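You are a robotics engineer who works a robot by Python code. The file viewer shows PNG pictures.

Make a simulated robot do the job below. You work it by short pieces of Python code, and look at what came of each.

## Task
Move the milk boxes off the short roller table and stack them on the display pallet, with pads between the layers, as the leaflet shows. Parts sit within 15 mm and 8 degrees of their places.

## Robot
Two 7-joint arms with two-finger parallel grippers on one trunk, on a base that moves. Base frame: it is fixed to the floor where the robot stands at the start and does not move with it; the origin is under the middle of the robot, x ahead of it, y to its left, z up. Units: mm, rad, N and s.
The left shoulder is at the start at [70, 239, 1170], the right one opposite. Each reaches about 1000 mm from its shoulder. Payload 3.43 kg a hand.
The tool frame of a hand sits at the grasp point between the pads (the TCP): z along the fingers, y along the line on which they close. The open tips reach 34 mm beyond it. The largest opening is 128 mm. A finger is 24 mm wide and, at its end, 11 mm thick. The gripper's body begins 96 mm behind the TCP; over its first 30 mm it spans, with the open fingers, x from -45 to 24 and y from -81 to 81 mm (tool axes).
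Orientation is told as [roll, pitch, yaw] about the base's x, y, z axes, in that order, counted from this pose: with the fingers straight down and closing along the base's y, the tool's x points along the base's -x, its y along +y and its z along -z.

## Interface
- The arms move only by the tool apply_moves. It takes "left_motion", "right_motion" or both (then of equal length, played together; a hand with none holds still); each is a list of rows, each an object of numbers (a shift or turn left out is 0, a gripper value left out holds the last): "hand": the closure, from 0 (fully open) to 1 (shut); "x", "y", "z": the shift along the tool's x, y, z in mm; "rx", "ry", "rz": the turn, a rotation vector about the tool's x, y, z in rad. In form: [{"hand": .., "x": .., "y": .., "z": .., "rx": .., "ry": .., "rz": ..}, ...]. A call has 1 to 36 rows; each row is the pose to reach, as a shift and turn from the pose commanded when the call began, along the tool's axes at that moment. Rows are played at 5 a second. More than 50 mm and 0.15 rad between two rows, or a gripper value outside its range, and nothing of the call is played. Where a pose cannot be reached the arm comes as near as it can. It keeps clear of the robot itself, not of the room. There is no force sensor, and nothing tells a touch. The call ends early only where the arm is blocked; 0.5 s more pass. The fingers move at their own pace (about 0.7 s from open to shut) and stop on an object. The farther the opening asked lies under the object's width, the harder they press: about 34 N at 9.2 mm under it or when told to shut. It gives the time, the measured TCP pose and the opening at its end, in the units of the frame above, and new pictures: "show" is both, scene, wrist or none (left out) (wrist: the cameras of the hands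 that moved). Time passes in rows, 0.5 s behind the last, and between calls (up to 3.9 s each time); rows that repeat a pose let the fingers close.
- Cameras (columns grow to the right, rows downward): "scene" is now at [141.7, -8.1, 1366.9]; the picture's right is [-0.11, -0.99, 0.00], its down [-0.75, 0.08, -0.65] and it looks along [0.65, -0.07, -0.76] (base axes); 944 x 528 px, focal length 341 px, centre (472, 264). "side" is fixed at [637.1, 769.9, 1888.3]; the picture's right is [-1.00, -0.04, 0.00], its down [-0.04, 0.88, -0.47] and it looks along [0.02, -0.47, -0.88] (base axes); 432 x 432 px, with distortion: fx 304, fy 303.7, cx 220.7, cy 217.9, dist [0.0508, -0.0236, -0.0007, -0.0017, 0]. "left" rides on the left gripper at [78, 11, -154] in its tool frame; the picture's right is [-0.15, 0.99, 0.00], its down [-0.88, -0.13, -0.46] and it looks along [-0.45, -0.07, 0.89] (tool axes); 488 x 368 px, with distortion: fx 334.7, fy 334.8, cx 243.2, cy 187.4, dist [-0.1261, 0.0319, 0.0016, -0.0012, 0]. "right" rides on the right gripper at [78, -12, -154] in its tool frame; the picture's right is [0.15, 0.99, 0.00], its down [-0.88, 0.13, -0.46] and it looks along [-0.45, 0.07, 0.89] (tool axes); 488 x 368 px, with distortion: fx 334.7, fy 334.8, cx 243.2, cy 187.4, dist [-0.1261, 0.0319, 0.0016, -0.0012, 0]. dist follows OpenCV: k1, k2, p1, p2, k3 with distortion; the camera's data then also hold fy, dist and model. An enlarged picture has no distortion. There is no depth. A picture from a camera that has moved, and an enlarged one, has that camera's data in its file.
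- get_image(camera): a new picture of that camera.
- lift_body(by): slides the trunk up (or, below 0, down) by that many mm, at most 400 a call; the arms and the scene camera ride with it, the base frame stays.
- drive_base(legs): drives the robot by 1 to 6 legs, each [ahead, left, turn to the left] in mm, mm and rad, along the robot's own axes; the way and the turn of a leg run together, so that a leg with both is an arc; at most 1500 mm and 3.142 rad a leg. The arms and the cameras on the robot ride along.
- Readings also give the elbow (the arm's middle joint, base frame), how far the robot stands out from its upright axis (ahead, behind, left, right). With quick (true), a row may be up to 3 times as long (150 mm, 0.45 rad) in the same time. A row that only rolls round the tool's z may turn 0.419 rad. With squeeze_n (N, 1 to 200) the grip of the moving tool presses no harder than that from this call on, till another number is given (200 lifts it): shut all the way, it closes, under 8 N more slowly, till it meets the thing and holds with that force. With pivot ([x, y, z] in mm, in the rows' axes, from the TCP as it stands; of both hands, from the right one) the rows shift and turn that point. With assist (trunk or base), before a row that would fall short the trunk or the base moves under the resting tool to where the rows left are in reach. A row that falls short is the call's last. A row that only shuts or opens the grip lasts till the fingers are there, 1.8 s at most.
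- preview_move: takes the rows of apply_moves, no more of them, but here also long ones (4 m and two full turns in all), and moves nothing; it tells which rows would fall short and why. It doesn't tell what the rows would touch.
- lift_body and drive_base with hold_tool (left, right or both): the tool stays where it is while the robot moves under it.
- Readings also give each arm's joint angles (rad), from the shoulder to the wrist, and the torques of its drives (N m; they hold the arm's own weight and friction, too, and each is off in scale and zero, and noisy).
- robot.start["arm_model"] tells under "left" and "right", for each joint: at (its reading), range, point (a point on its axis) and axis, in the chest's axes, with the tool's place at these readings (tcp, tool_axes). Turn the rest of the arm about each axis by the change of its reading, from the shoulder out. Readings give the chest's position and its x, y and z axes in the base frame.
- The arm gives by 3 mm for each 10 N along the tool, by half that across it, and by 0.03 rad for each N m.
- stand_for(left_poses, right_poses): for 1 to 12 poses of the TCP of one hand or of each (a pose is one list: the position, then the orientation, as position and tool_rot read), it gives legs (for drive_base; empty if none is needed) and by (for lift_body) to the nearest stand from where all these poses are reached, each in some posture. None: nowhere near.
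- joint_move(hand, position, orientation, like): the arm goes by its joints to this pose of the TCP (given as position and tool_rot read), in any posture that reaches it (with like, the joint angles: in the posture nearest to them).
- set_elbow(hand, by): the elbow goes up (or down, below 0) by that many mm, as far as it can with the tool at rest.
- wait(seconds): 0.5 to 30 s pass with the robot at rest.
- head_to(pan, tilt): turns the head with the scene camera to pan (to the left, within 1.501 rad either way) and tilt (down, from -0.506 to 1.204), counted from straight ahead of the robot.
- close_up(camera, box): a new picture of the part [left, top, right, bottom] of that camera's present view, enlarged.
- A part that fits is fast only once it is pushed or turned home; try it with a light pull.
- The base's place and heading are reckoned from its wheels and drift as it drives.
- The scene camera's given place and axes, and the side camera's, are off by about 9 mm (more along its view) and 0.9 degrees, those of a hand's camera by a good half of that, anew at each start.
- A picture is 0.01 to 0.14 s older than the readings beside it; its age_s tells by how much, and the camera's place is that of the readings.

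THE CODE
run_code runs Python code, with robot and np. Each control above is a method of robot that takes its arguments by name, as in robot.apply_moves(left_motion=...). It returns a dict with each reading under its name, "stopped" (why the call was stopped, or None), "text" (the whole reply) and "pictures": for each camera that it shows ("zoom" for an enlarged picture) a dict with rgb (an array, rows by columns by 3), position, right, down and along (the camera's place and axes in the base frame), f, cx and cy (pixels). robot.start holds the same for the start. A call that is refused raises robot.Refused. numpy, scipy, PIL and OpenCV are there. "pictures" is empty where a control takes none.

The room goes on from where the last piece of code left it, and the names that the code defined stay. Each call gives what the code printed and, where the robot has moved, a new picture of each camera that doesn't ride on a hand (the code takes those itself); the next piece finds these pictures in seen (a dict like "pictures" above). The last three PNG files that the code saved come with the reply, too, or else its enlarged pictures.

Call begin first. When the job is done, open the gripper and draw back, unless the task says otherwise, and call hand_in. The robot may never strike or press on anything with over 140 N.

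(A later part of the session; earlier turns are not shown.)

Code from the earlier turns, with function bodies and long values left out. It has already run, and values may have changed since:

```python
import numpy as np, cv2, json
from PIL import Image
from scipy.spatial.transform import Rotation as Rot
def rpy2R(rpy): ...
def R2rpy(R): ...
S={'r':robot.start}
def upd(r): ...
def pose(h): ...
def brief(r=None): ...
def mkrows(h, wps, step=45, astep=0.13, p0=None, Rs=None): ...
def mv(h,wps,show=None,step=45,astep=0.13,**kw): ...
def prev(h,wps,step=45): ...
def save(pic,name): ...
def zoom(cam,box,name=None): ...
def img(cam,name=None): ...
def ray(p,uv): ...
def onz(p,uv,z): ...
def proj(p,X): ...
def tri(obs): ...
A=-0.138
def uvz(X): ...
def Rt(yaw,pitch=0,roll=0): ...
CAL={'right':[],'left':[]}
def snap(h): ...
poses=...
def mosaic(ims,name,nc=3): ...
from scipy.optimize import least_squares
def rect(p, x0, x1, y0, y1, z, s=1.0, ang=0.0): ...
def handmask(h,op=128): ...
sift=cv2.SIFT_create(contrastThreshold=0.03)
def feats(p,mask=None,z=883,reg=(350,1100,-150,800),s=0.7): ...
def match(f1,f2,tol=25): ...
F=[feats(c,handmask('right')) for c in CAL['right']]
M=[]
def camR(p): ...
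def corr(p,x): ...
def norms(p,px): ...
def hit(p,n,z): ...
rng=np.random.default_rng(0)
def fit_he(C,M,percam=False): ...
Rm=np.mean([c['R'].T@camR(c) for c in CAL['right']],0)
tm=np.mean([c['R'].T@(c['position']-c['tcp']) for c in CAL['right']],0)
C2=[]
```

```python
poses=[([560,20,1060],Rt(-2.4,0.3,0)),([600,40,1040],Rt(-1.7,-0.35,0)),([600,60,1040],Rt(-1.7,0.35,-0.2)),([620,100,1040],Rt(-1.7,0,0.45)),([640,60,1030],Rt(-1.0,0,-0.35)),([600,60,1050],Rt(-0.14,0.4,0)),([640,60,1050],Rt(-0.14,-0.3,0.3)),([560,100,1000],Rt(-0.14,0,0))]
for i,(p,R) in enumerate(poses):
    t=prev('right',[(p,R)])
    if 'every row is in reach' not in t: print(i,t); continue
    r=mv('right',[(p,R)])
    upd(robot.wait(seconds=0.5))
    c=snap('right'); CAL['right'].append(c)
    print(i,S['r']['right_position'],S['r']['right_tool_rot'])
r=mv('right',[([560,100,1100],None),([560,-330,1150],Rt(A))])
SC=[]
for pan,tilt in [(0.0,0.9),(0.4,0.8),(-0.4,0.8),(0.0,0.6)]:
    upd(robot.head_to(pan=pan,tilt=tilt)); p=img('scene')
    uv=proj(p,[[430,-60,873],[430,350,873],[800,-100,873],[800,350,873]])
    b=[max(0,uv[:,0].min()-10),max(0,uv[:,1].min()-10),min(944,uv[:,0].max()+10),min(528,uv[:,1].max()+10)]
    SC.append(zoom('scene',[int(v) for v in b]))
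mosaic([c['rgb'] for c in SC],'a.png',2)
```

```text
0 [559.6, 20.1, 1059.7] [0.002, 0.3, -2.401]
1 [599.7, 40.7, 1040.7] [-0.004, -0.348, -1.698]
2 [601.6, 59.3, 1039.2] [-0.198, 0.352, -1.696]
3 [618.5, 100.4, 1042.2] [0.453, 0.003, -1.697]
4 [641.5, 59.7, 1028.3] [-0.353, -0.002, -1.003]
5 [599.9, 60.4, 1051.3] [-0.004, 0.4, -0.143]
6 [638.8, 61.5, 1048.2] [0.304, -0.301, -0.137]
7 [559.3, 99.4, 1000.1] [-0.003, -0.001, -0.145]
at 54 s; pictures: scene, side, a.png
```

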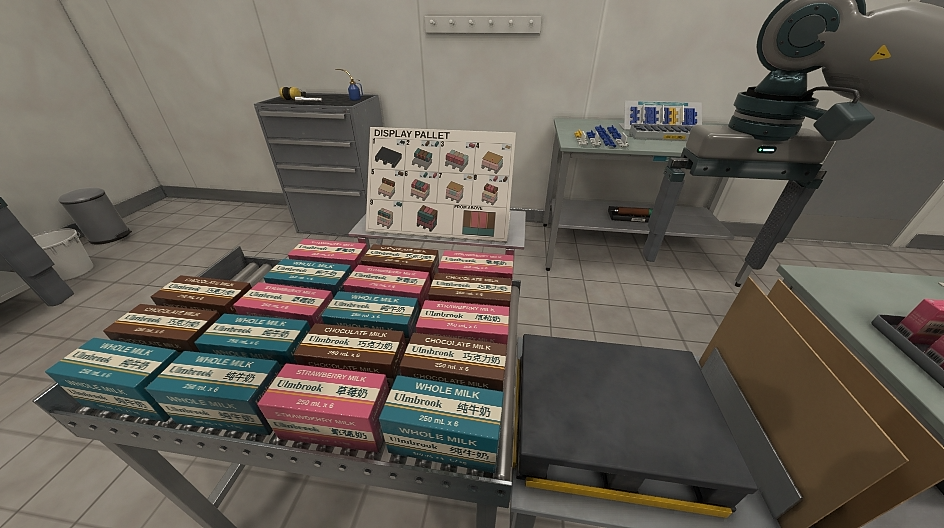

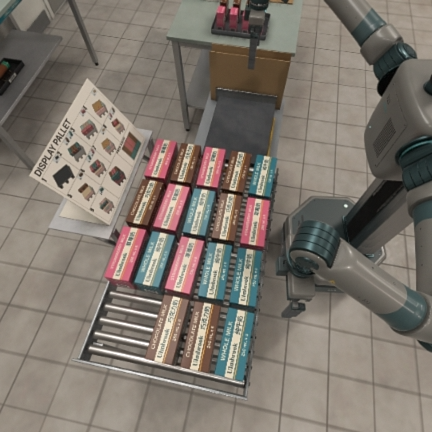

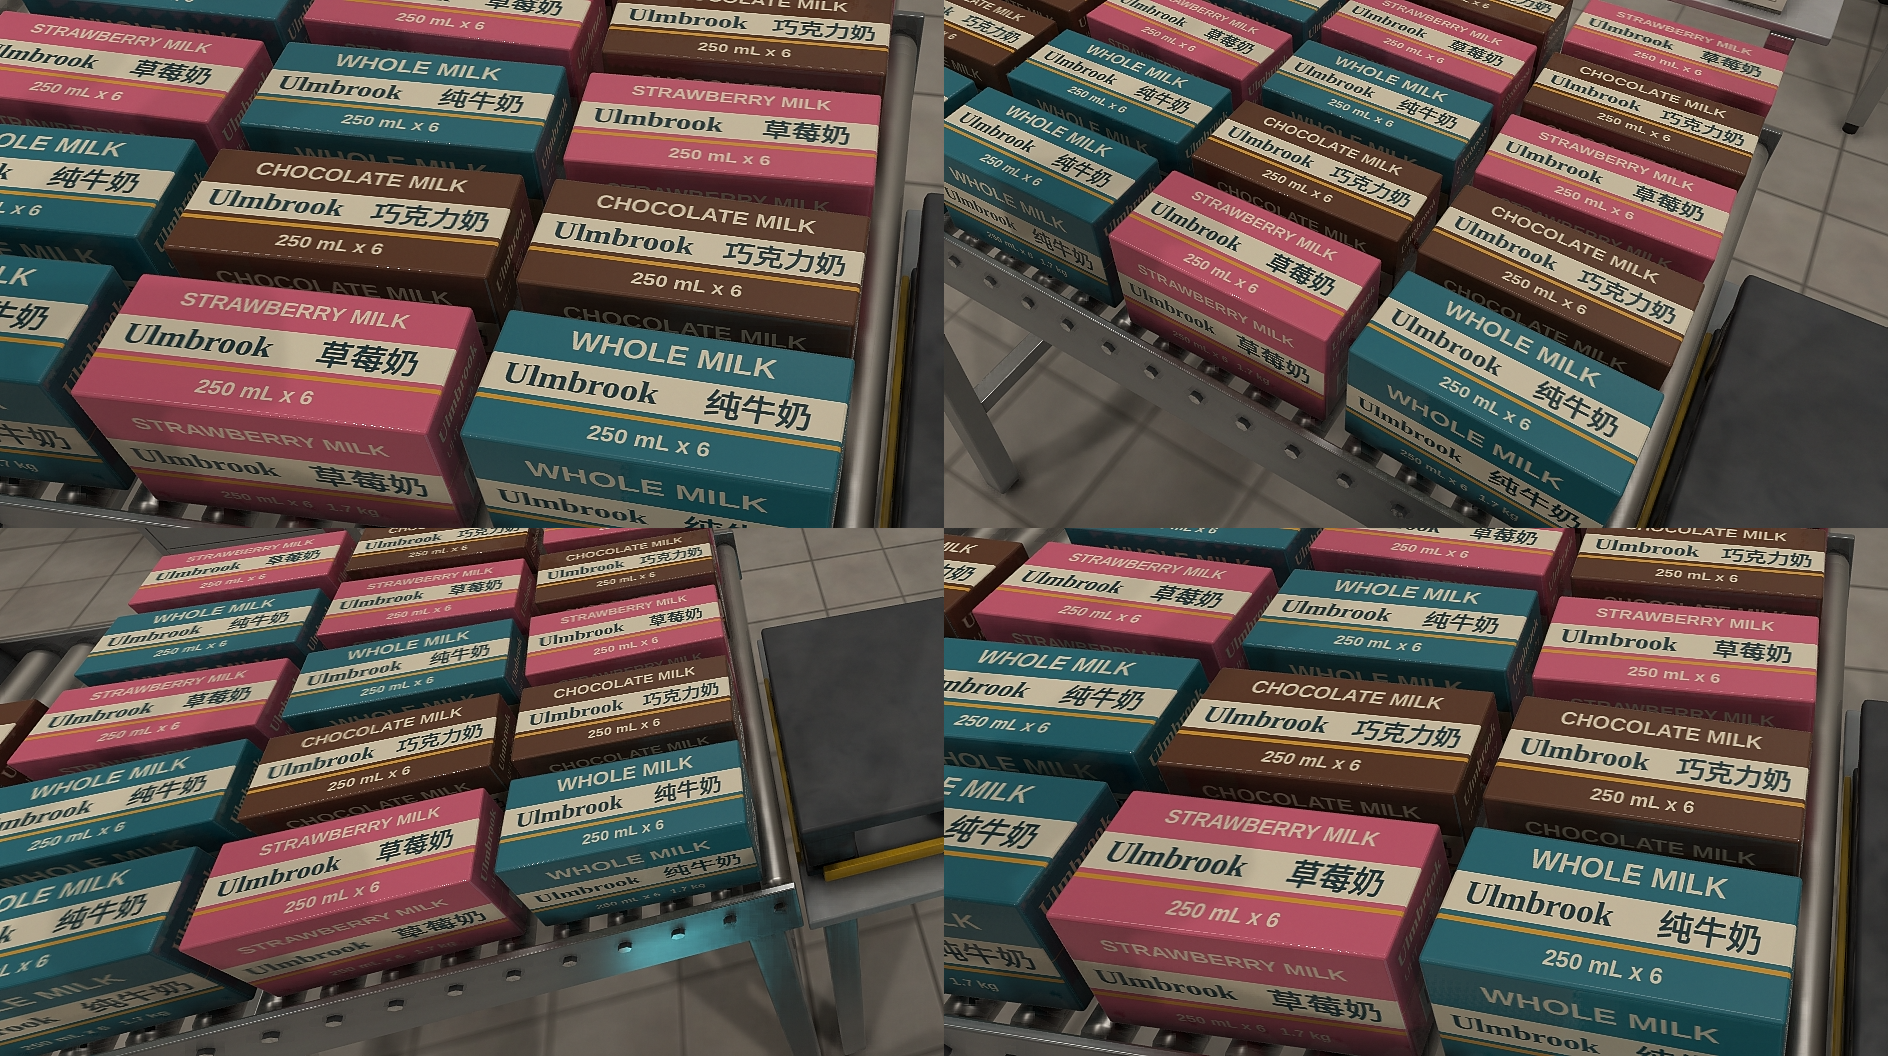

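```python
Rm=np.mean([c['R'].T@camR(c) for c in CAL['right']],0); U_,_,V_=np.linalg.svd(Rm); Rm=U_@V_
tm=np.mean([c['R'].T@(c['position']-c['tcp']) for c in CAL['right']],0); print(tm)
NOM={'right':(Rm,tm)}
def avgcam(c,h):
    Rm,tm=NOM[h]; q=dict(c)
    q['position']=(c['position']+c['tcp']+c['R']@tm)/2
    U,_,Vt=np.linalg.svd(camR(c)+c['R']@Rm); q['right'],q['down'],q['along']=(U@Vt).T
    return q
C=[avgcam(c,'right') for c in CAL['right']]+SC; nh=len(CAL['right'])
F=[feats(c,handmask('right') if i<nh else None,z=873 if i<nh else 883) for i,c in enumerate(C)]
MM=[]
for a in range(len(F)):
    for b in range(a+1,len(F)):
        i,j=match(F[a],F[b],30)
        if len(i)>=40:
            k=rng.choice(len(i),30,replace=False)
            MM.append((a,b,norms(C[a],F[a][1][i][k]),norms(C[b],F[b][1][j][k])))
print(len(MM))
def res(x):
    cs=[corr(corr(c,x[:6] if i<nh else x[6:12]),x[13+6*i:19+6*i]) for i,c in enumerate(C)]
    out=[(hit(cs[a],na,x[12])-hit(cs[b],nb,x[12]))[:,:2].ravel() for a,b,na,nb in MM]
    w=3
    out.append(x[:12]/np.array([4,4,4,.007,.007,.007,7,7,9,.012,.012,.012])*w)
    out.append((x[13:].reshape(-1,6)/np.array([1,1,1,.002,.002,.002])*w).ravel())
    return np.concatenate(out)
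x0=np.r_[np.zeros(12),873,np.zeros(6*len(C))]
sc=np.array([1,1,1,.002,.002,.002])
s=least_squares(res,x0,loss='soft_l1',x_scale=np.r_[sc,sc,1,np.tile(sc,len(C))],max_nfev=25)
k6=np.array([1,1,1,1000,1000,1000])
print(s.x[:6]*k6,s.x[6:12]*k6,s.x[12],np.sqrt(np.mean(s.fun**2)))
print(s.x[13:].reshape(-1,6)*k6)
```

```text
[  77.376  -12.365 -153.816]
190
[ -0.771   3.572   0.917  -6.317 -10.078   8.37 ] [ 8.747 -7.033  6.63  -7.69   3.823  0.712] 872.0676254627118 0.25052136787662593
[[-0.135 -0.324 -0.803  0.259 -0.069 -0.325]
 [-0.087 -0.058  0.143  0.195  0.227 -1.703]
 [ 0.214 -0.323 -0.254  0.336  0.226 -0.405]
 [ 0.737  0.204  0.288 -0.145  0.082  0.511]
 [-0.223 -0.022 -0.596  0.096 -0.465  0.06 ]
 [ 0.038 -0.146 -0.253  0.225 -0.047  0.393]
 [ 0.364  0.341  0.24  -0.458  0.06   0.462]
 [-0.279  0.141  0.539 -0.254 -0.279 -0.634]
 [ 0.064 -0.104 -0.36   0.317 -0.278 -0.233]
 [ 0.116  0.112  0.012 -0.302  0.328  0.674]
 [-0.493  0.192 -0.034 -0.023 -0.243 -0.379]
 [ 0.047 -0.112 -0.006 -0.152  0.314  0.517]
 [-0.073 -0.669 -0.17   0.519 -0.101  0.469]
 [-0.213  0.235  0.457 -0.144 -0.215  0.495]
 [-0.107 -0.013  0.068 -0.961 -0.249 -0.228]
 [ 0.269  0.442  0.847 -0.021  0.593 -0.187]
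 [-0.04  -0.051 -0.034  0.06  -0.079  0.101]
 [ 0.127  0.185 -0.052 -0.109  0.144  0.086]
 [-0.054 -0.183  0.099 -0.028  0.004  0.011]
 [ 0.02   0.003  0.024 -0.023  0.011 -0.182]]
at 54 s; pictures: none, as the robot has not moved
```

```python
HE={'right':s.x[:6].copy(),'scene':s.x[6:12].copy()}
ZT=872.0
def hcam(h,box=None):
    if box is None: c=snap(h)
    else:
        c=dict(robot.close_up(camera=h,box=box)['pictures']['zoom']); c['tcp'],c['R']=pose(h)
    return corr(avgcam(c,h),HE[h])
def scam(box=None):
    return corr(img('scene') if box is None else zoom('scene',[int(v) for v in box]),HE['scene'])
def W(u,v,z=0): return np.array([u*np.cos(A)-v*np.sin(A),u*np.sin(A)+v*np.cos(A),z])
def scam_at(pts,pad=8):
    p=scam(); uv=proj(p,pts)
    b=[max(0,uv[:,0].min()-pad),max(0,uv[:,1].min()-pad),min(944,uv[:,0].max()+pad),min(528,uv[:,1].max()+pad)]
    return scam(b)
def grid(im,u1,v1,s,step=50):
    im=im.copy(); H,Wd=im.shape[:2]
    for u in range(int(np.ceil((u1-H*s)/step))*step,int(u1)+1,step):
        y=int(round((u1-u)/s)); cv2.line(im,(0,y),(12,y),(0,255,0),1); cv2.putText(im,str(u),(14,y+4),0,0.4,(0,255,0),1)
    for v in range(int(np.ceil((v1-Wd*s)/step))*step,int(v1)+1,step):
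        x=int(round((v1-v)/s)); cv2.line(im,(x,0),(x,12),(0,255,0),1); cv2.putText(im,str(v),(x-12,24),0,0.4,(0,255,0),1)
    return im
upd(robot.head_to(pan=0.3,tilt=0.8))
p=scam_at([W(420,0,ZT),W(420,850,ZT),W(1050,0,ZT),W(1050,650,ZT)])
im,m,_=rect(p,400,1060,-20,880,ZT,0.8,A)
Image.fromarray(grid(im,1060,880,0.8)).save('a.png')
p=scam_at([W(420,0,ZT),W(420,420,ZT),W(650,0,ZT),W(650,420,ZT)])
PT=p
im,m,_=rect(p,420,660,0,440,ZT,1/3,A)
Image.fromarray(grid(im,660,440,1/3)).save('b.png')
```

```text
at 55 s; pictures: scene, side, a.png, b.png
```

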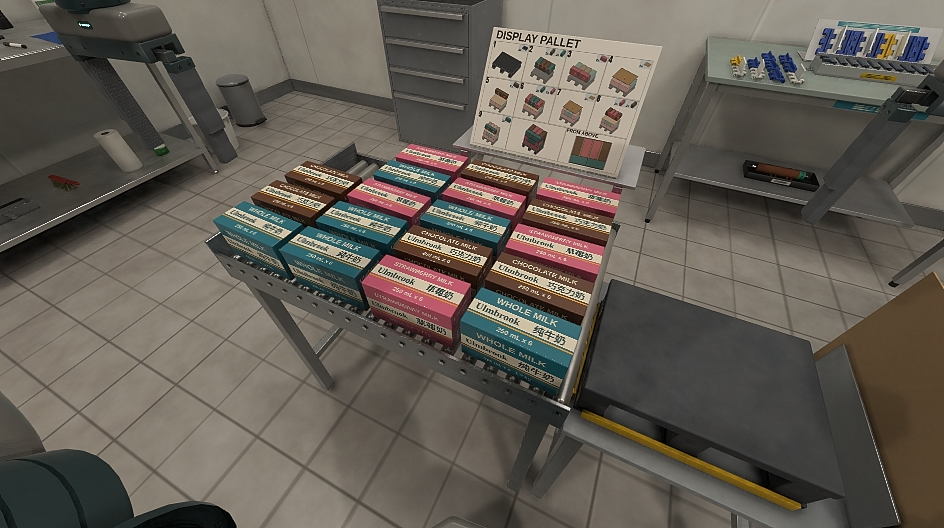

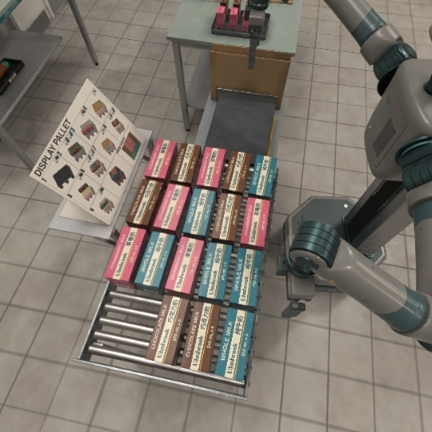

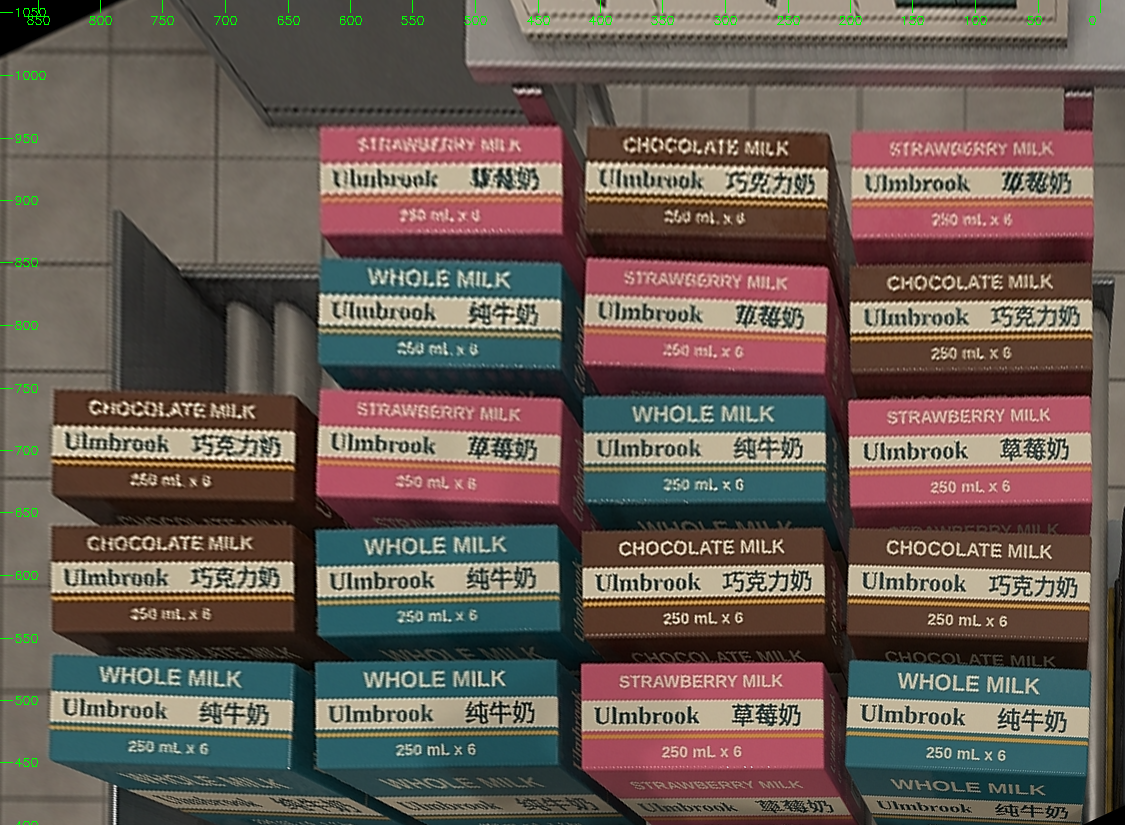

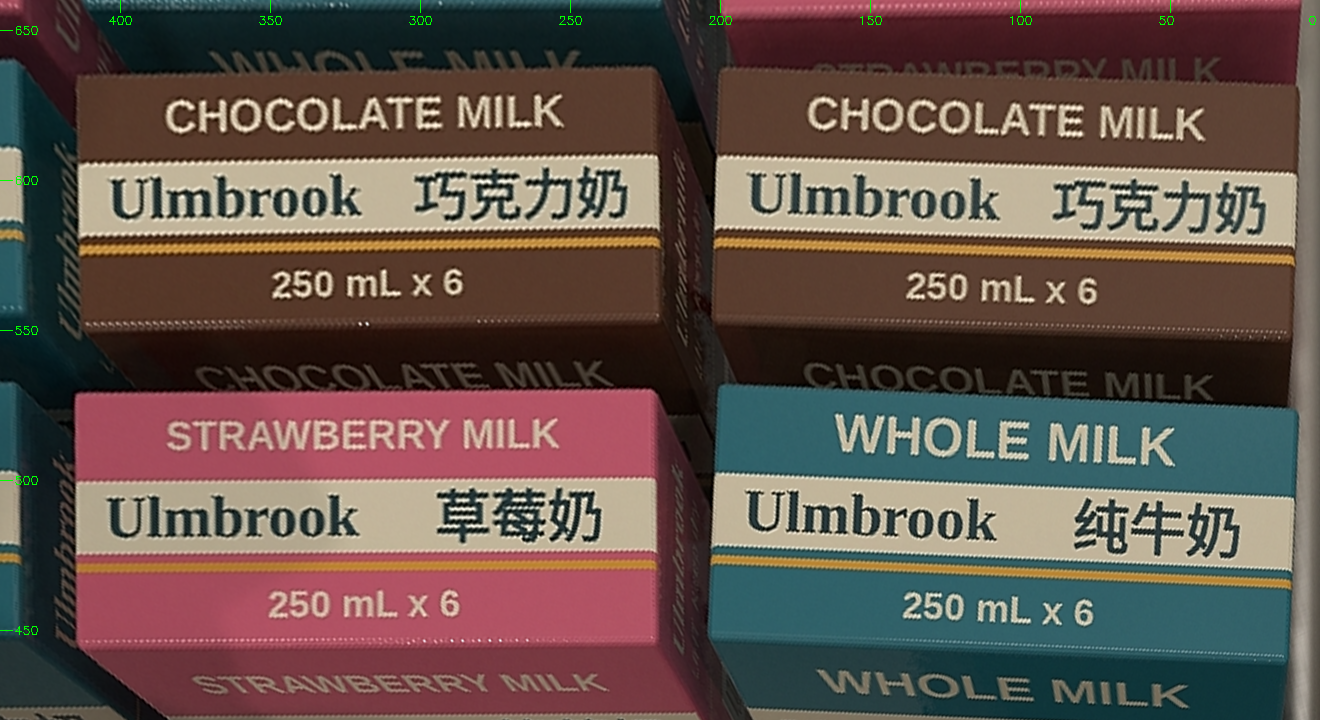

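```python
BL,BW=193.5,84.5
def Rz(a): return Rot.from_euler('z',a).as_matrix()
def rectB(p,c,R,hx,hy,s):
    xs=np.arange(hx,-hx-1e-6,-s); ys=np.arange(hy,-hy-1e-6,-s)
    U,V=np.meshgrid(xs,ys,indexing='ij')
    X=(np.stack([U,V,0*U],-1).reshape(-1,3))@R.T+c
    uv=proj(p,X); D=X-p['position']; dep=D@p['along']
    rr=np.hypot(D@p['right'],D@p['down'])/np.maximum(dep,1e-6)
    uv[(dep<1)|(rr>(1.3 if 'dist' in p else 2.5))]=-100
    uv=uv.reshape(len(xs),len(ys),2).astype(np.float32)
    src=p['rgb']
    k=p['f']/max(np.linalg.norm(c-p['position']),1)*s   # px per sample
    if k>1.2: src=cv2.GaussianBlur(src,(0,0),0.4*k)
    im=cv2.remap(src,uv[...,0],uv[...,1],cv2.INTER_CUBIC)
    H,Wd=p['rgb'].shape[:2]
    m=(uv[...,0]>2)&(uv[...,0]<Wd-3)&(uv[...,1]>2)&(uv[...,1]<H-3)
    return im,m
def bfeat(im,m,hx,hy,s):
    m=cv2.erode(m.astype(np.uint8),np.ones((5,5)))
    g=cv2.cvtColor(im,cv2.COLOR_RGB2GRAY)
    k,d=sift.detectAndCompute(g,m)
    if len(k)==0: return np.zeros((0,2)),np.zeros((0,128))
    pts=np.array([q.pt for q in k])
    return np.stack([hx-pts[:,1]*s,hy-pts[:,0]*s],1),d
TPL={}
cor={'P':[(76,393),(657,390),(657,644),(77,647)],'T':[(719,384),(1298,409),(1288,662),(708,637)],'B':[(76,72),(657,67),(660,320),(78,326)]}
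tim=[]
for k,cs in cor.items():
    cs=np.array(cs,float); uv=np.stack([660-cs[:,1]/3,440-cs[:,0]/3],1)
    c=W(*uv.mean(0),ZT); d=(uv[0]+uv[3]-uv[1]-uv[2]); yaw=A+np.arctan2(d[1],d[0])-np.pi/2
    p=scam_at([c+Rz(yaw)@[a,b,0] for a in(-50,50) for b in(-105,105)],2)
    im,m=rectB(p,c,Rz(yaw),50,105,0.5)
    mm=np.zeros_like(m); mm[20:-20,22:-22]=1
    TPL[k]=(im,)+bfeat(im,mm,50,105,0.5); print(k,c,yaw-A,len(TPL[k][1]))
    t=cv2.resize(im,None,fx=2,fy=2); cv2.rectangle(t,(int(round((105-BL/2)*4+.5)),int(round((50-BW/2)*4+.5))),(int(round((105+BL/2)*4+.5)),int(round((50+BW/2)*4+.5))),(0,255,0),1); tim.append(t)
mosaic(tim,'a.png',1)
def locate(p,col,c,R,dof=3,tol=35,verbose=False,prior_z=None):
    c=np.array(c,float); 
    if np.isscalar(R): R=Rz(R)
    out=None
    for it in range(2):
        hx,hy=(50+tol,105+tol) if it==0 else (55,110)
        im,m=rectB(p,c,R,hx,hy,0.5)
        XY,d=bfeat(im,m,hx,hy,0.5); _,TX,Td=TPL[col]
        if len(XY)<8: return out
        D=np.linalg.norm(TX[:,None]-XY[None],axis=2)
        E=np.sqrt(np.maximum((Td**2).sum(1)[:,None]+(d**2).sum(1)[None]-2*Td@d.T,0)); E[D>(tol*1.3 if it==0 else 8)]=1e4
        j=E.argmin(1); ss=np.sort(E,1); ok=(ss[:,0]<260)&(ss[:,0]<0.8*ss[:,1])
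        if ok.sum()<8: return out
        a,b=TX[ok],XY[j[ok]]
        H,inl=cv2.estimateAffinePartial2D(a,b,method=cv2.RANSAC,ransacReprojThreshold=2.5 if it==0 else 1.5)
        if H is None: return out
        inl=inl.ravel()>0
        if inl.sum()<8: return out
        a3=np.c_[a[inl],np.zeros(inl.sum())]; Xw=np.c_[b[inl],np.zeros(inl.sum())]@R.T+c
        o=p['position']; dr=Xw-o; dr/=np.linalg.norm(dr,axis=1)[:,None]
        def mk(x):
            x=np.r_[x,np.zeros(6-len(x))]
            return c+R@[x[0],x[1],x[3]],R@Rot.from_rotvec([x[4],x[5],x[2]]).as_matrix()
        def rs(x):
            c2,R2=mk(x); Y=a3@R2.T+c2-o; ln=np.linalg.norm(Y,axis=1)[:,None]
            return ((Y/ln-dr)*np.linalg.norm(c-o)).ravel()
        so=least_squares(rs,np.zeros(dof),loss='soft_l1',f_scale=0.4,x_scale=[1,1,.01,1,.01,.01][:dof])
        c,R=mk(so.x)
        out=dict(c=c,R=R,yaw=float(np.arctan2(R[1,0],R[0,0])),n=int(inl.sum()),rms=float(np.sqrt(np.mean(so.fun**2)*3)),scale=float(np.hypot(H[0,0],H[1,0])))
    return out
COL={(0,0):'T',(0,1):'P',(0,2):'T',(0,3):'T',(1,0):'B',(1,1):'B',(1,2):'T',(1,3):'B',(2,0):'P',(2,1):'T',(2,2):'P',(2,3):'B',(3,0):'B',(3,1):'P',(3,2):'T',(4,0):'P',(4,1):'B',(4,2):'P'}
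BOX={}
def bpts(c,yaw,e=15): return [c+Rz(yaw)@[a*(BW/2+e),b*(BL/2+e),0] for a in(-1,1) for b in(-1,1)]
for k,col in COL.items():
    c=W(488+106.7*k[0],104+213*k[1],ZT)
    p=scam_at(bpts(c,A))
    o=locate(p,col,c,A); o4=locate(p,col,c,A,dof=4)
    BOX[k]=np.r_[uvz(o['c'])[:2],o['yaw']-A]
    print(k,col,BOX[k],o['n'],round(o['rms'],2),'z',round(o4['c'][2],1))
```

```text
P [526.246 247.713 872.   ] 0.0051679126488052285 532
T [495.574  37.77  872.   ] -0.04311390510211932 418
B [632.595 232.607 872.   ] 0.00945801547707259 464
(0, 0) T [485.68  105.653  -0.043] 347 0.09 z 872.0
(0, 1) P [487.155 317.864   0.005] 441 0.1 z 872.0
(0, 2) T [489.097 531.012   0.011] 324 0.14 z 871.5
(0, 3) T [490.884 743.435  -0.038] 334 0.09 z 871.7
(1, 0) B [592.835 104.753  -0.036] 363 0.13 z 872.3
(1, 1) B [594.487 317.507   0.009] 417 0.12 z 872.0
(1, 2) T [595.972 529.928   0.022] 346 0.11 z 871.8
(1, 3) B [597.821 742.488  -0.003] 394 0.1 z 871.9
(2, 0) P [699.097 103.271   0.016] 468 0.1 z 871.9
(2, 1) T [701.031 316.52    0.003] 335 0.11 z 871.5
(2, 2) P [702.437 528.615  -0.041] 425 0.11 z 871.6
(2, 3) B [704.824 741.738  -0.03 ] 375 0.12 z 871.6
(3, 0) B [806.431 102.901   0.005] 408 0.08 z 872.1
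(3, 1) P [807.458 315.04   -0.039] 431 0.1 z 871.7
(3, 2) T [809.43  528.082  -0.022] 308 0.13 z 871.6
(4, 0) P [912.721 101.459   0.003] 413 0.1 z 871.8
(4, 1) B [914.955 314.68   -0.033] 388 0.14 z 871.8
(4, 2) P [915.971 526.659   0.   ] 379 0.14 z 871.5
at 55 s; pictures: a.png
```

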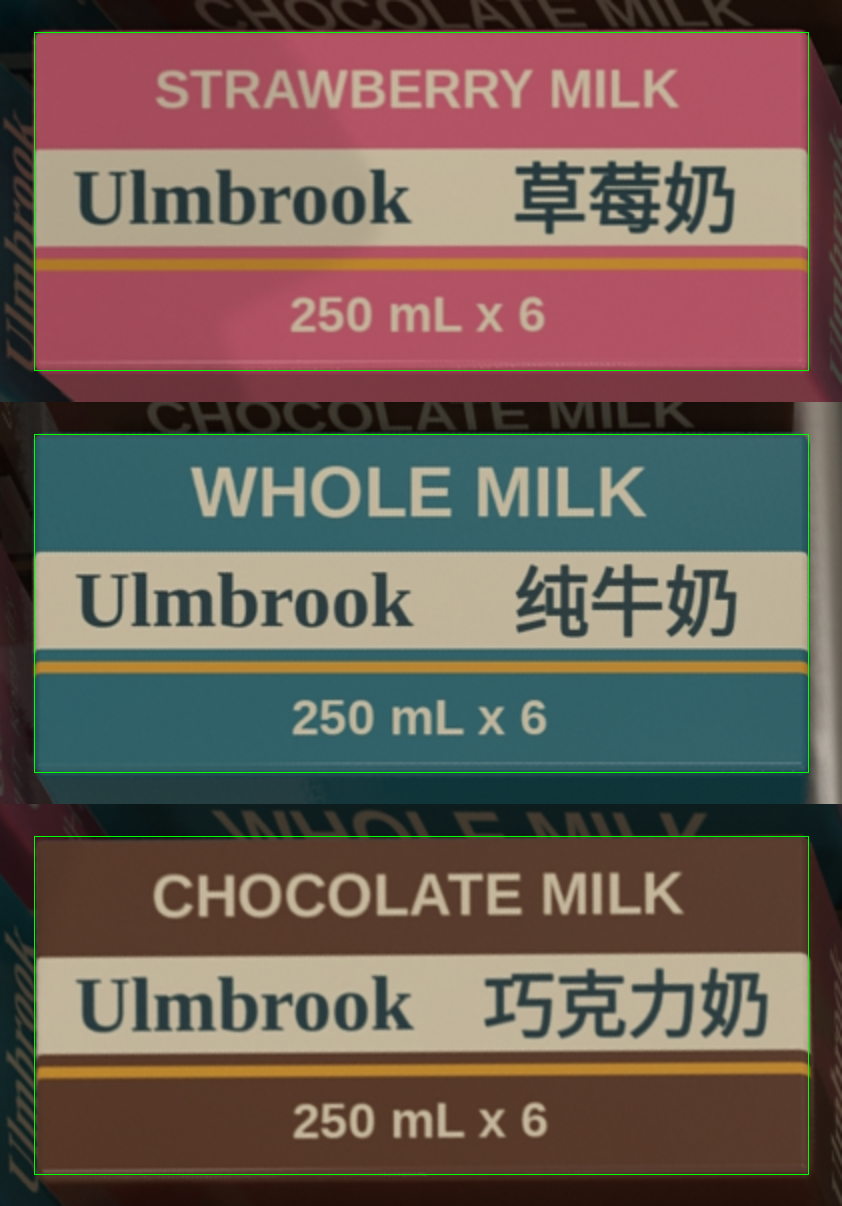

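```python
upd(robot.head_to(pan=-0.5,tilt=0.85))
ps=scam_at([W(430,0,780),W(430,-460,700),W(800,0,780),W(800,-460,780)])
save(ps,'a.png')
pf=scam_at([pose('right')[0]+[a,b,c_] for a in(-30,30) for b in(-90,90) for c_ in(-40,130)])
save(pf,'b.png')
r=mv('right',[(W(600,-220,1150),Rt(A))]); upd(robot.wait(seconds=0.5))
ph=hcam('right'); Image.fromarray(cv2.resize(ph['rgb'],None,fx=2,fy=2,interpolation=cv2.INTER_CUBIC)).save('c.png')
```

```text
at 58 s; pictures: scene, side, a.png, b.png, c.png
```

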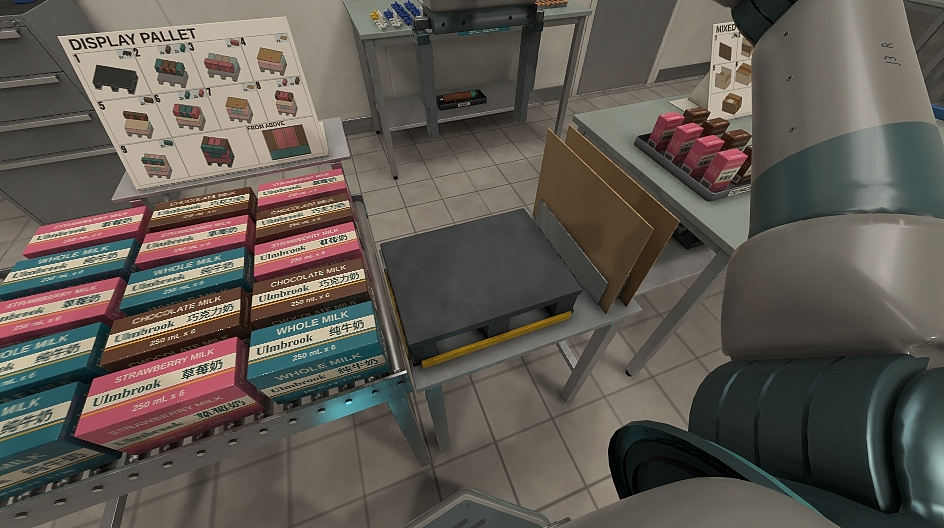

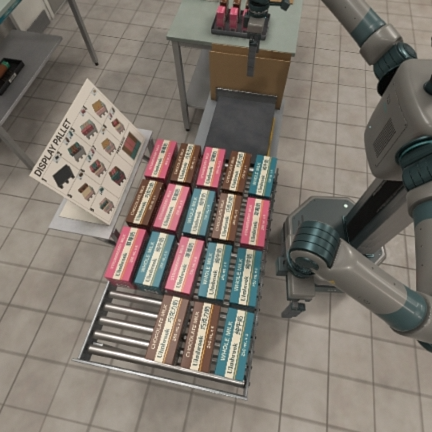

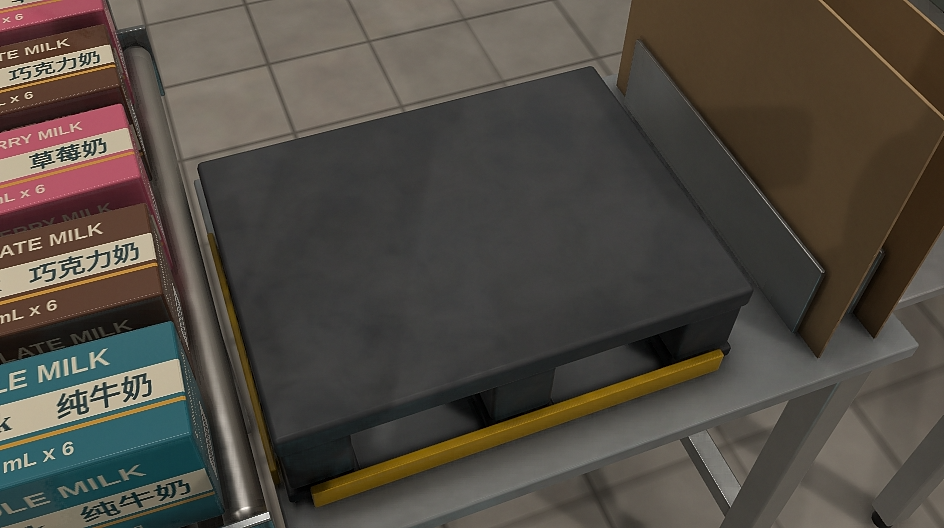

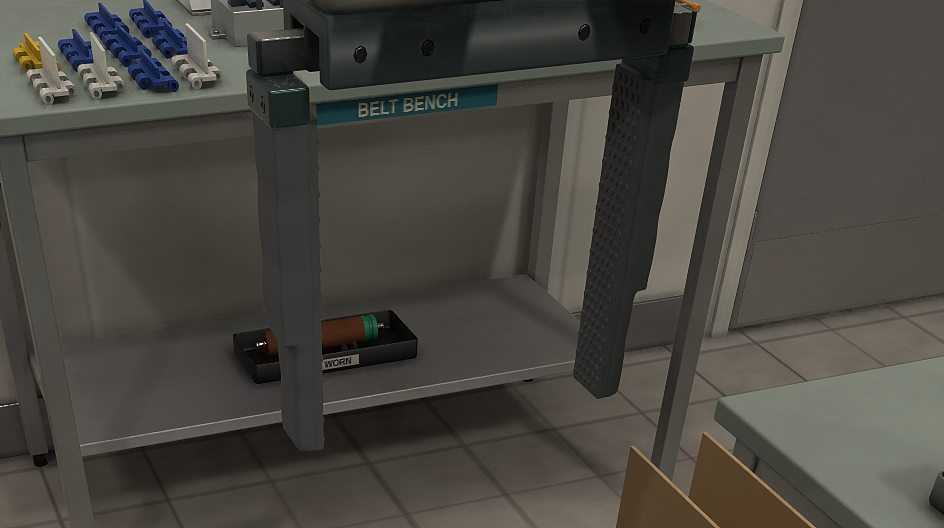

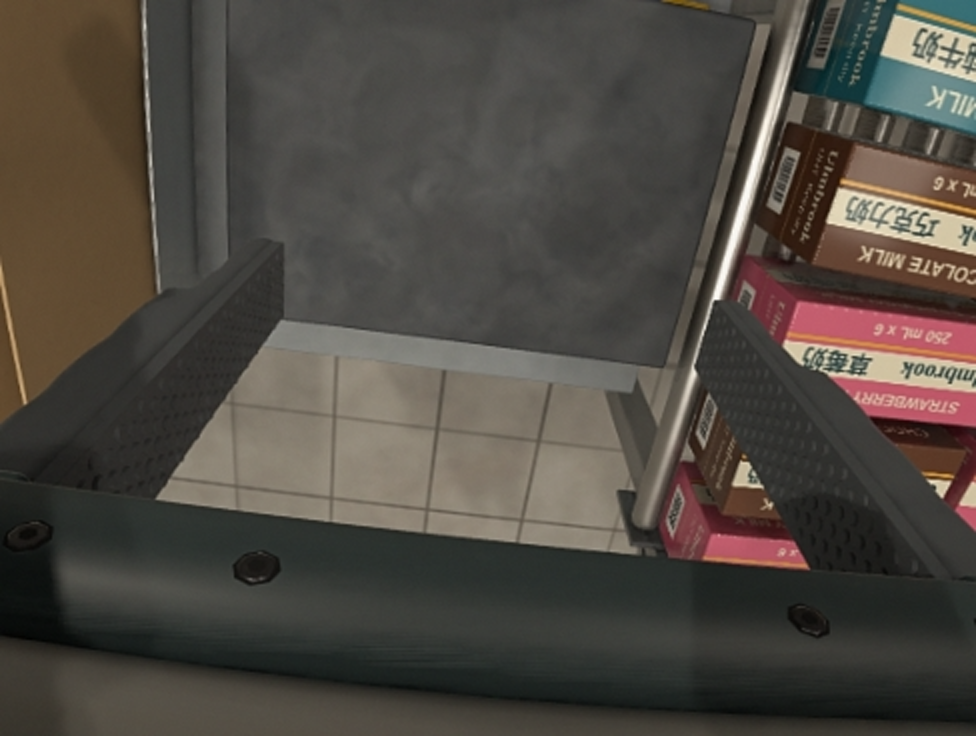

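```python
h2=lambda a:((a[0]+0.5)/2-0.5,(a[1]+0.5)/2-0.5)
for a,b in [((276,444),(755,19)),((197,163),(665,367))]:
    X,e=tri([(ps,a),(ph,h2(b))]); print(uvz(X),e)
for a in [(197,163),(594,66),(755,290),(276,444)]:
    for z in (755,762,770): print(a,uvz(onz(ps,a,z)),end=' ')
    print()
# finger profile
tcp=np.array([560,-330,1150.]); Rf=Rt(A)
Rp=np.stack([-Rf[:,2],Rf[:,1],Rf[:,0]],1)
im,m=rectB(pf,tcp+Rf@[12,0,-30],Rp,80,100,0.25)
for zz in range(-100,41,10):
    y=int((zz+110)*4); cv2.line(im,(0,y),(20,y),(0,255,0),1); cv2.putText(im,str(zz),(22,y+4),0,0.4,(0,255,0),1)
for yy in (-80,-75,-64,64,75,80):
    x=int((100-yy)*4); cv2.line(im,(x,600),(x,640),(0,255,0),1)
Image.fromarray(im).save('a.png')
# box front face
b=BOX[(0,1)]; Rb=Rz(A+b[2]); c=W(b[0],b[1],ZT)
upd(robot.head_to(pan=0.3,tilt=0.85))
p=scam_at([c+Rb@[-42,a,z] for a in(-130,130) for z in (10,-170)])
Rp=np.stack([Rb[:,2],Rb[:,1],-Rb[:,0]],1)
im,m=rectB(p,c+Rb@[-BW/2,0,-70],Rp,90,120,0.25)
for zz in range(-160,21,10):
    y=int((20-zz)*4); cv2.line(im,(0,y),(20,y),(0,255,0),1); cv2.putText(im,str(zz),(22,y+4),0,0.4,(0,255,0),1)
Image.fromarray(im).save('b.png')
```

```text
[478.717 -34.724 756.355] [1.0, 1.0]
[774.085 -35.657 758.546] [0.6, 0.6]
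(197, 163) [778.323 -35.244 755.   ] (197, 163) [771.03  -35.229 762.   ] (197, 163) [762.694 -35.213 770.   ] 
(594, 66) [ 772.938 -433.785  755.   ] (594, 66) [ 765.706 -429.21   762.   ] (594, 66) [ 757.441 -423.982  770.   ] 
(755, 290) [ 475.808 -429.849  755.   ] (755, 290) [ 471.976 -425.319  762.   ] (755, 290) [ 467.596 -420.142  770.   ] 
(276, 444) [480.072 -33.903 755.   ] (276, 444) [476.191 -33.903 762.   ] (276, 444) [471.755 -33.904 770.   ]
at 59 s; pictures: scene, side, a.png, b.png
```

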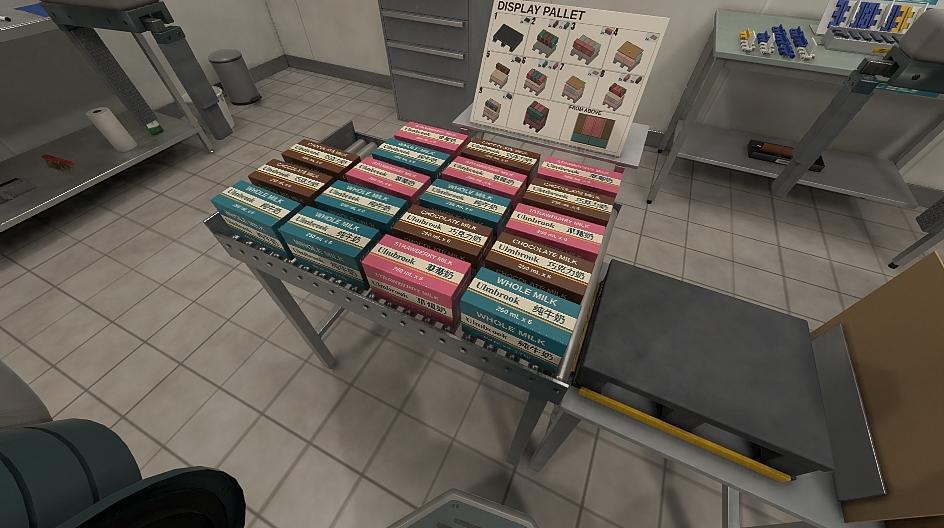

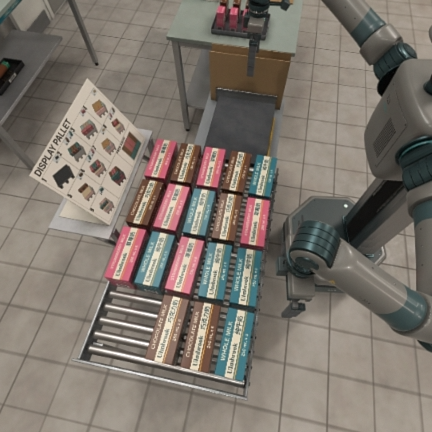

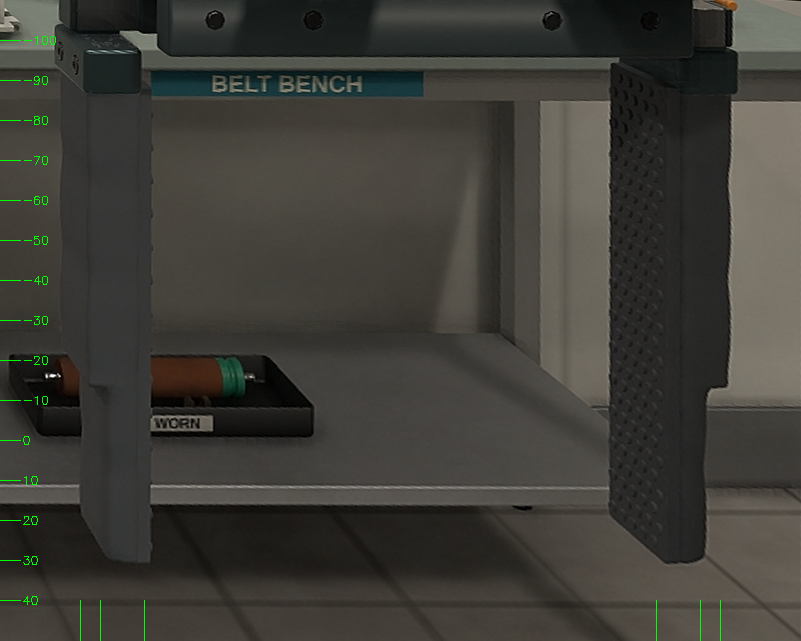

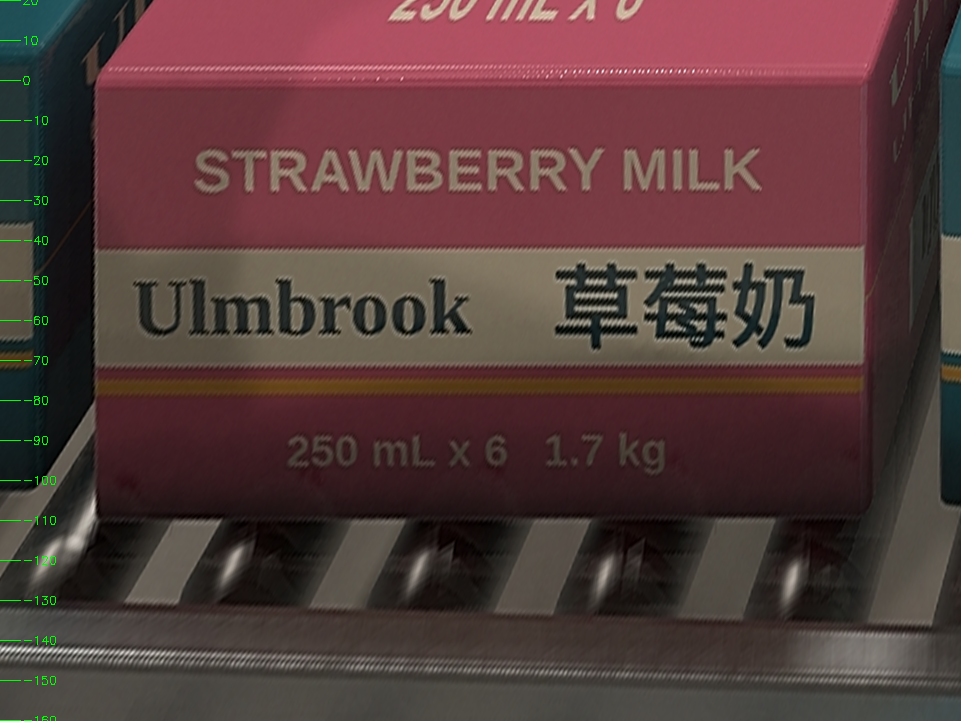

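```python
A0=A
c=W(626.8,-233.2,754); Rp=Rz(A-0.0095)
im,m=rectB(ps,c,Rp,175,225,0.5)
cv2.rectangle(im,(50,50),(850,650),(0,255,0),1)
Image.fromarray(im).save('a.png')
upd(robot.head_to(pan=0.0,tilt=0.5))
p=scam(); save(p,'c.png')
```

```text
at 60 s; pictures: scene, side, a.png, c.png
```

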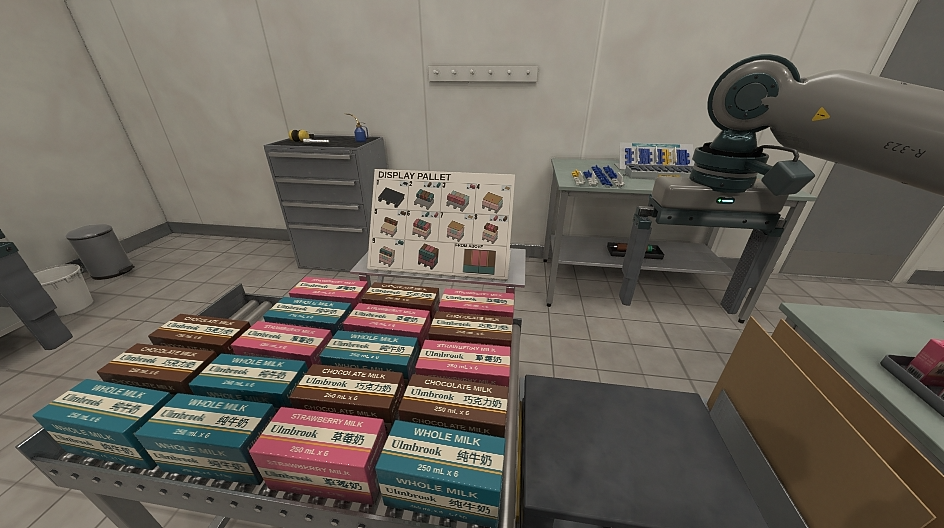

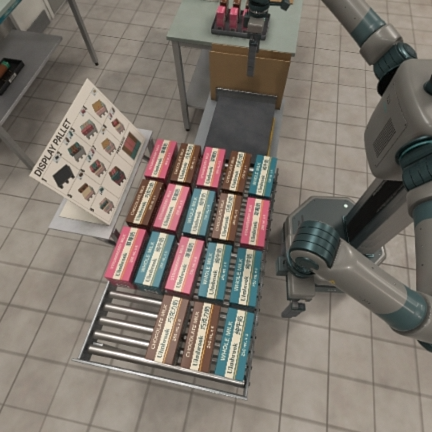

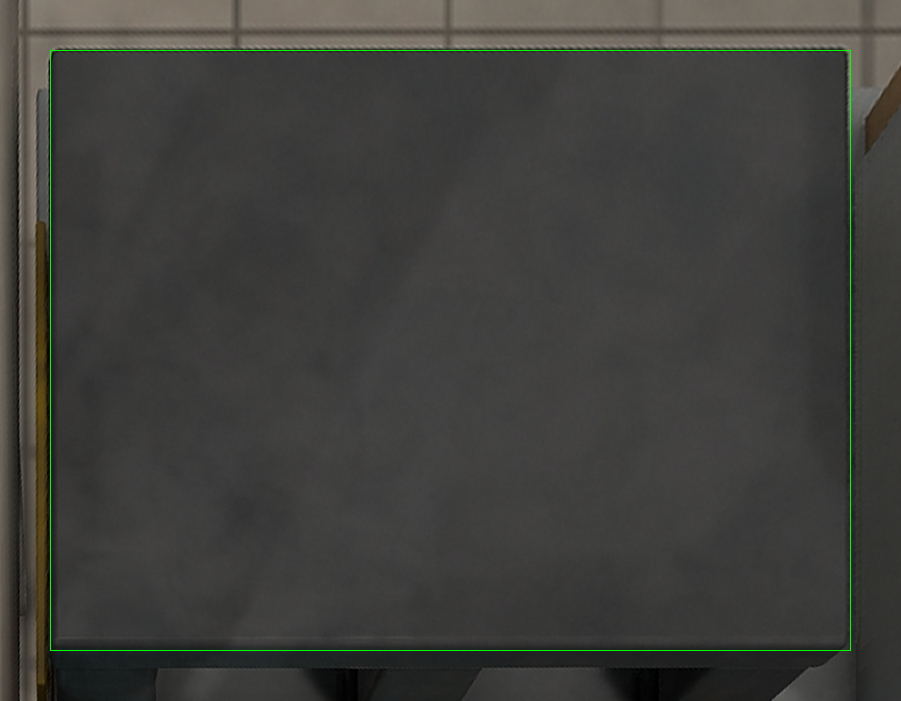

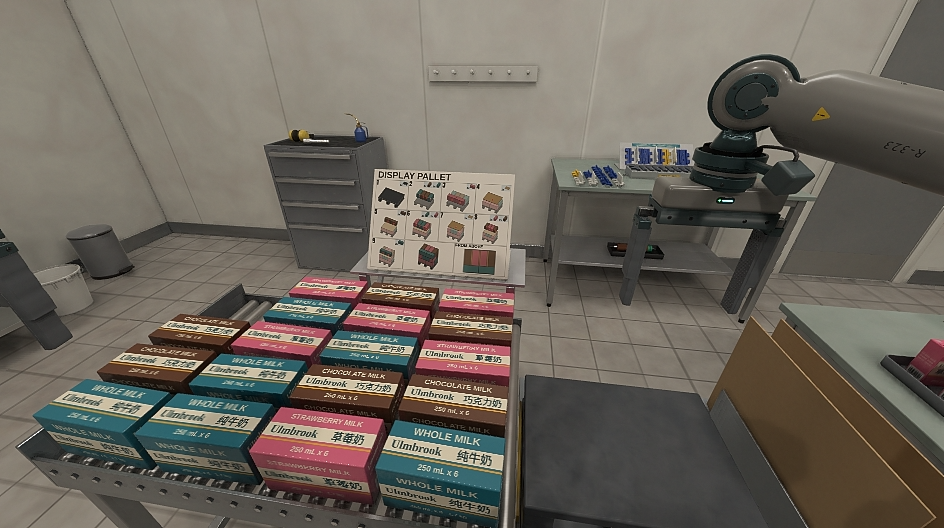

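```python
TF={'o':W(627.3,-232.7,0),'a':A-0.0095}
def T2W(u,v,z=0): return TF['o']+Rz(TF['a'])@np.array([u,v,z],float)
def W2T(X): return Rz(-TF['a'])@(np.array(X,float)-TF['o'])
def wrap(a): return (a+np.pi)%(2*np.pi)-np.pi
BX={}
for k,b in BOX.items():
    X=W2T(W(b[0],b[1],ZT)); BX[k]=dict(col=COL[k],p=X,yaw=b[2]+A-TF['a'],where='roller')
    print(k,X,round(BX[k]['yaw'],3))
ZP=754.0; BH=110.0
def base_T():
    x,y,h=S['r']['robot x, y, heading']; X=W2T([x,y,0]); return np.array([X[0],X[1],wrap(h-TF['a'])])
def drive_to(u,v,h=0.0,via=()):
    legs=[]; x,y,hh=S['r']['robot x, y, heading']; cur=np.array([x,y,0.])
    for (uu,vv,h2_) in list(via)+[(u,v,h)]:
        X=T2W(uu,vv); ht=TF['a']+h2_; dh=wrap(ht-hh)
        d=Rz(-hh)@(X-cur)
        if np.linalg.norm(d)>2: legs.append([float(d[0]),float(d[1]),0.0])
        if abs(dh)>0.004: legs.append([0.0,0.0,float(dh)])
        cur=X; hh=ht
    if not legs: return
    r=upd(robot.drive_base(legs=legs))
    if r['stopped']: print('DRIVE STOPPED',r['stopped'])
    print('base now',base_T()); return r
def look_at(X):
    x,y,h=S['r']['robot x, y, heading']; c=np.array(S['r']['chest position'])+Rz(h)@[100,0,200]
    d=Rz(-h)@(np.array(X)-c)
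    upd(robot.head_to(pan=float(np.clip(np.arctan2(d[1],d[0]),-1.45,1.45)),tilt=float(np.clip(np.arctan2(-d[2],np.hypot(d[0],d[1])),-0.4,1.0))))
def see_box(k,dof=3,tol=35,p0=None):
    b=BX[k]; c=T2W(*b['p']); yaw=b['yaw']+TF['a']
    p0=p0 or scam(); uv=proj(p0,bpts(c,yaw,20))
    bb=[max(0,uv[:,0].min()),max(0,uv[:,1].min()),min(944,uv[:,0].max()),min(528,uv[:,1].max())]
    if bb[2]-bb[0]<20 or bb[3]-bb[1]<10: return None
    return locate(scam(bb),b['col'],c,yaw,dof=dof,tol=tol)
def reloc(keys,look=True):
    if look: look_at(np.mean([T2W(*BX[k]['p']) for k in keys],0))
    p0=scam(); a=[];b=[];ya=[];ks=[]
    for k in keys:
        o=see_box(k,p0=p0)
        if o is None or o['n']<60: print('  not seen',k,o and o['n']); continue
        a.append(BX[k]['p'][:2]); b.append(o['c'][:2]); ya.append(wrap(o['yaw']-BX[k]['yaw'])); ks.append(k)
    if not a: print('RELOC FAILED'); return False
    a=np.array(a);b=np.array(b);ya=np.array(ya)
    def rs(x): return np.r_[(a@Rz(x[2])[:2,:2].T+x[:2]-b).ravel(),wrap(ya-x[2])*100]
    so=least_squares(rs,[TF['o'][0],TF['o'][1],TF['a']],x_scale=[1,1,.002],loss='soft_l1',f_scale=0.5)
    print('  reloc shift',so.x[:2]-TF['o'][:2],'turn %.4f'%(so.x[2]-TF['a']),'res',np.abs(so.fun).max().round(2),len(ks))
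    TF['o']=np.r_[so.x[:2],0]; TF['a']=so.x[2]; return True
print(base_T())
r=drive_to(-555,430,0.0); brief()
reloc([(0,1),(0,2),(1,1),(2,1),(1,2),(1,3),(2,2)])
print(base_T())
```

```text
(0, 0) [-144.828  336.992  872.   ] -0.034
(0, 1) [-145.369  549.208  872.   ] 0.015
(0, 2) [-145.452  762.365  872.   ] 0.021
(0, 3) [-145.683  974.795  872.   ] -0.029
(1, 0) [-37.669 337.11  872.   ] -0.027
(1, 1) [-38.039 549.87  872.   ] 0.019
(1, 2) [-38.571 762.296 872.   ] 0.031
(1, 3) [-38.742 974.864 872.   ] 0.006
(2, 0) [ 68.602 336.638 872.   ] 0.026
(2, 1) [ 68.51  549.896 872.   ] 0.012
(2, 2) [ 67.902 761.995 872.   ] -0.031
(2, 3) [ 68.264 975.131 872.   ] -0.02
(3, 0) [175.934 337.288 872.   ] 0.015
(3, 1) [174.946 549.427 872.   ] -0.029
(3, 2) [174.894 762.478 872.   ] -0.013
(4, 0) [282.233 336.855 872.   ] 0.013
(4, 1) [282.442 550.088 872.   ] -0.023
(4, 2) [281.444 762.067 872.   ] 0.01
[-631.531  228.953    0.146]
base now [-554.714  429.116    0.002]
t 63.1 stopped None
  left [662.2, 669.2, 1151.3] [-0.002, 0.003, -0.148] open 127.7 q [2.114, 1.326, -1.627, 1.691, 1.772, -2.019, 0.407] elb [386.3, 802.1, 1235.7]
  right [617.7, -192.0, 1147.0] [0.002, 0.002, -0.291] open 128.1 q [2.018, 0.871, -1.616, 1.775, -1.223, 1.796, -2.061] elb [359.6, -402.7, 1299.0]
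  base [103.7, 189.2, -0.146] chest [109.3, 189.6, 1169.2]
  reloc shift [-0.524 -0.265] turn -0.0006 res 0.18 7
[-554.392  429.139    0.002]
at 65 s; pictures: scene, side, 176_zoom.png, 177_zoom.png, 178_zoom.png
```

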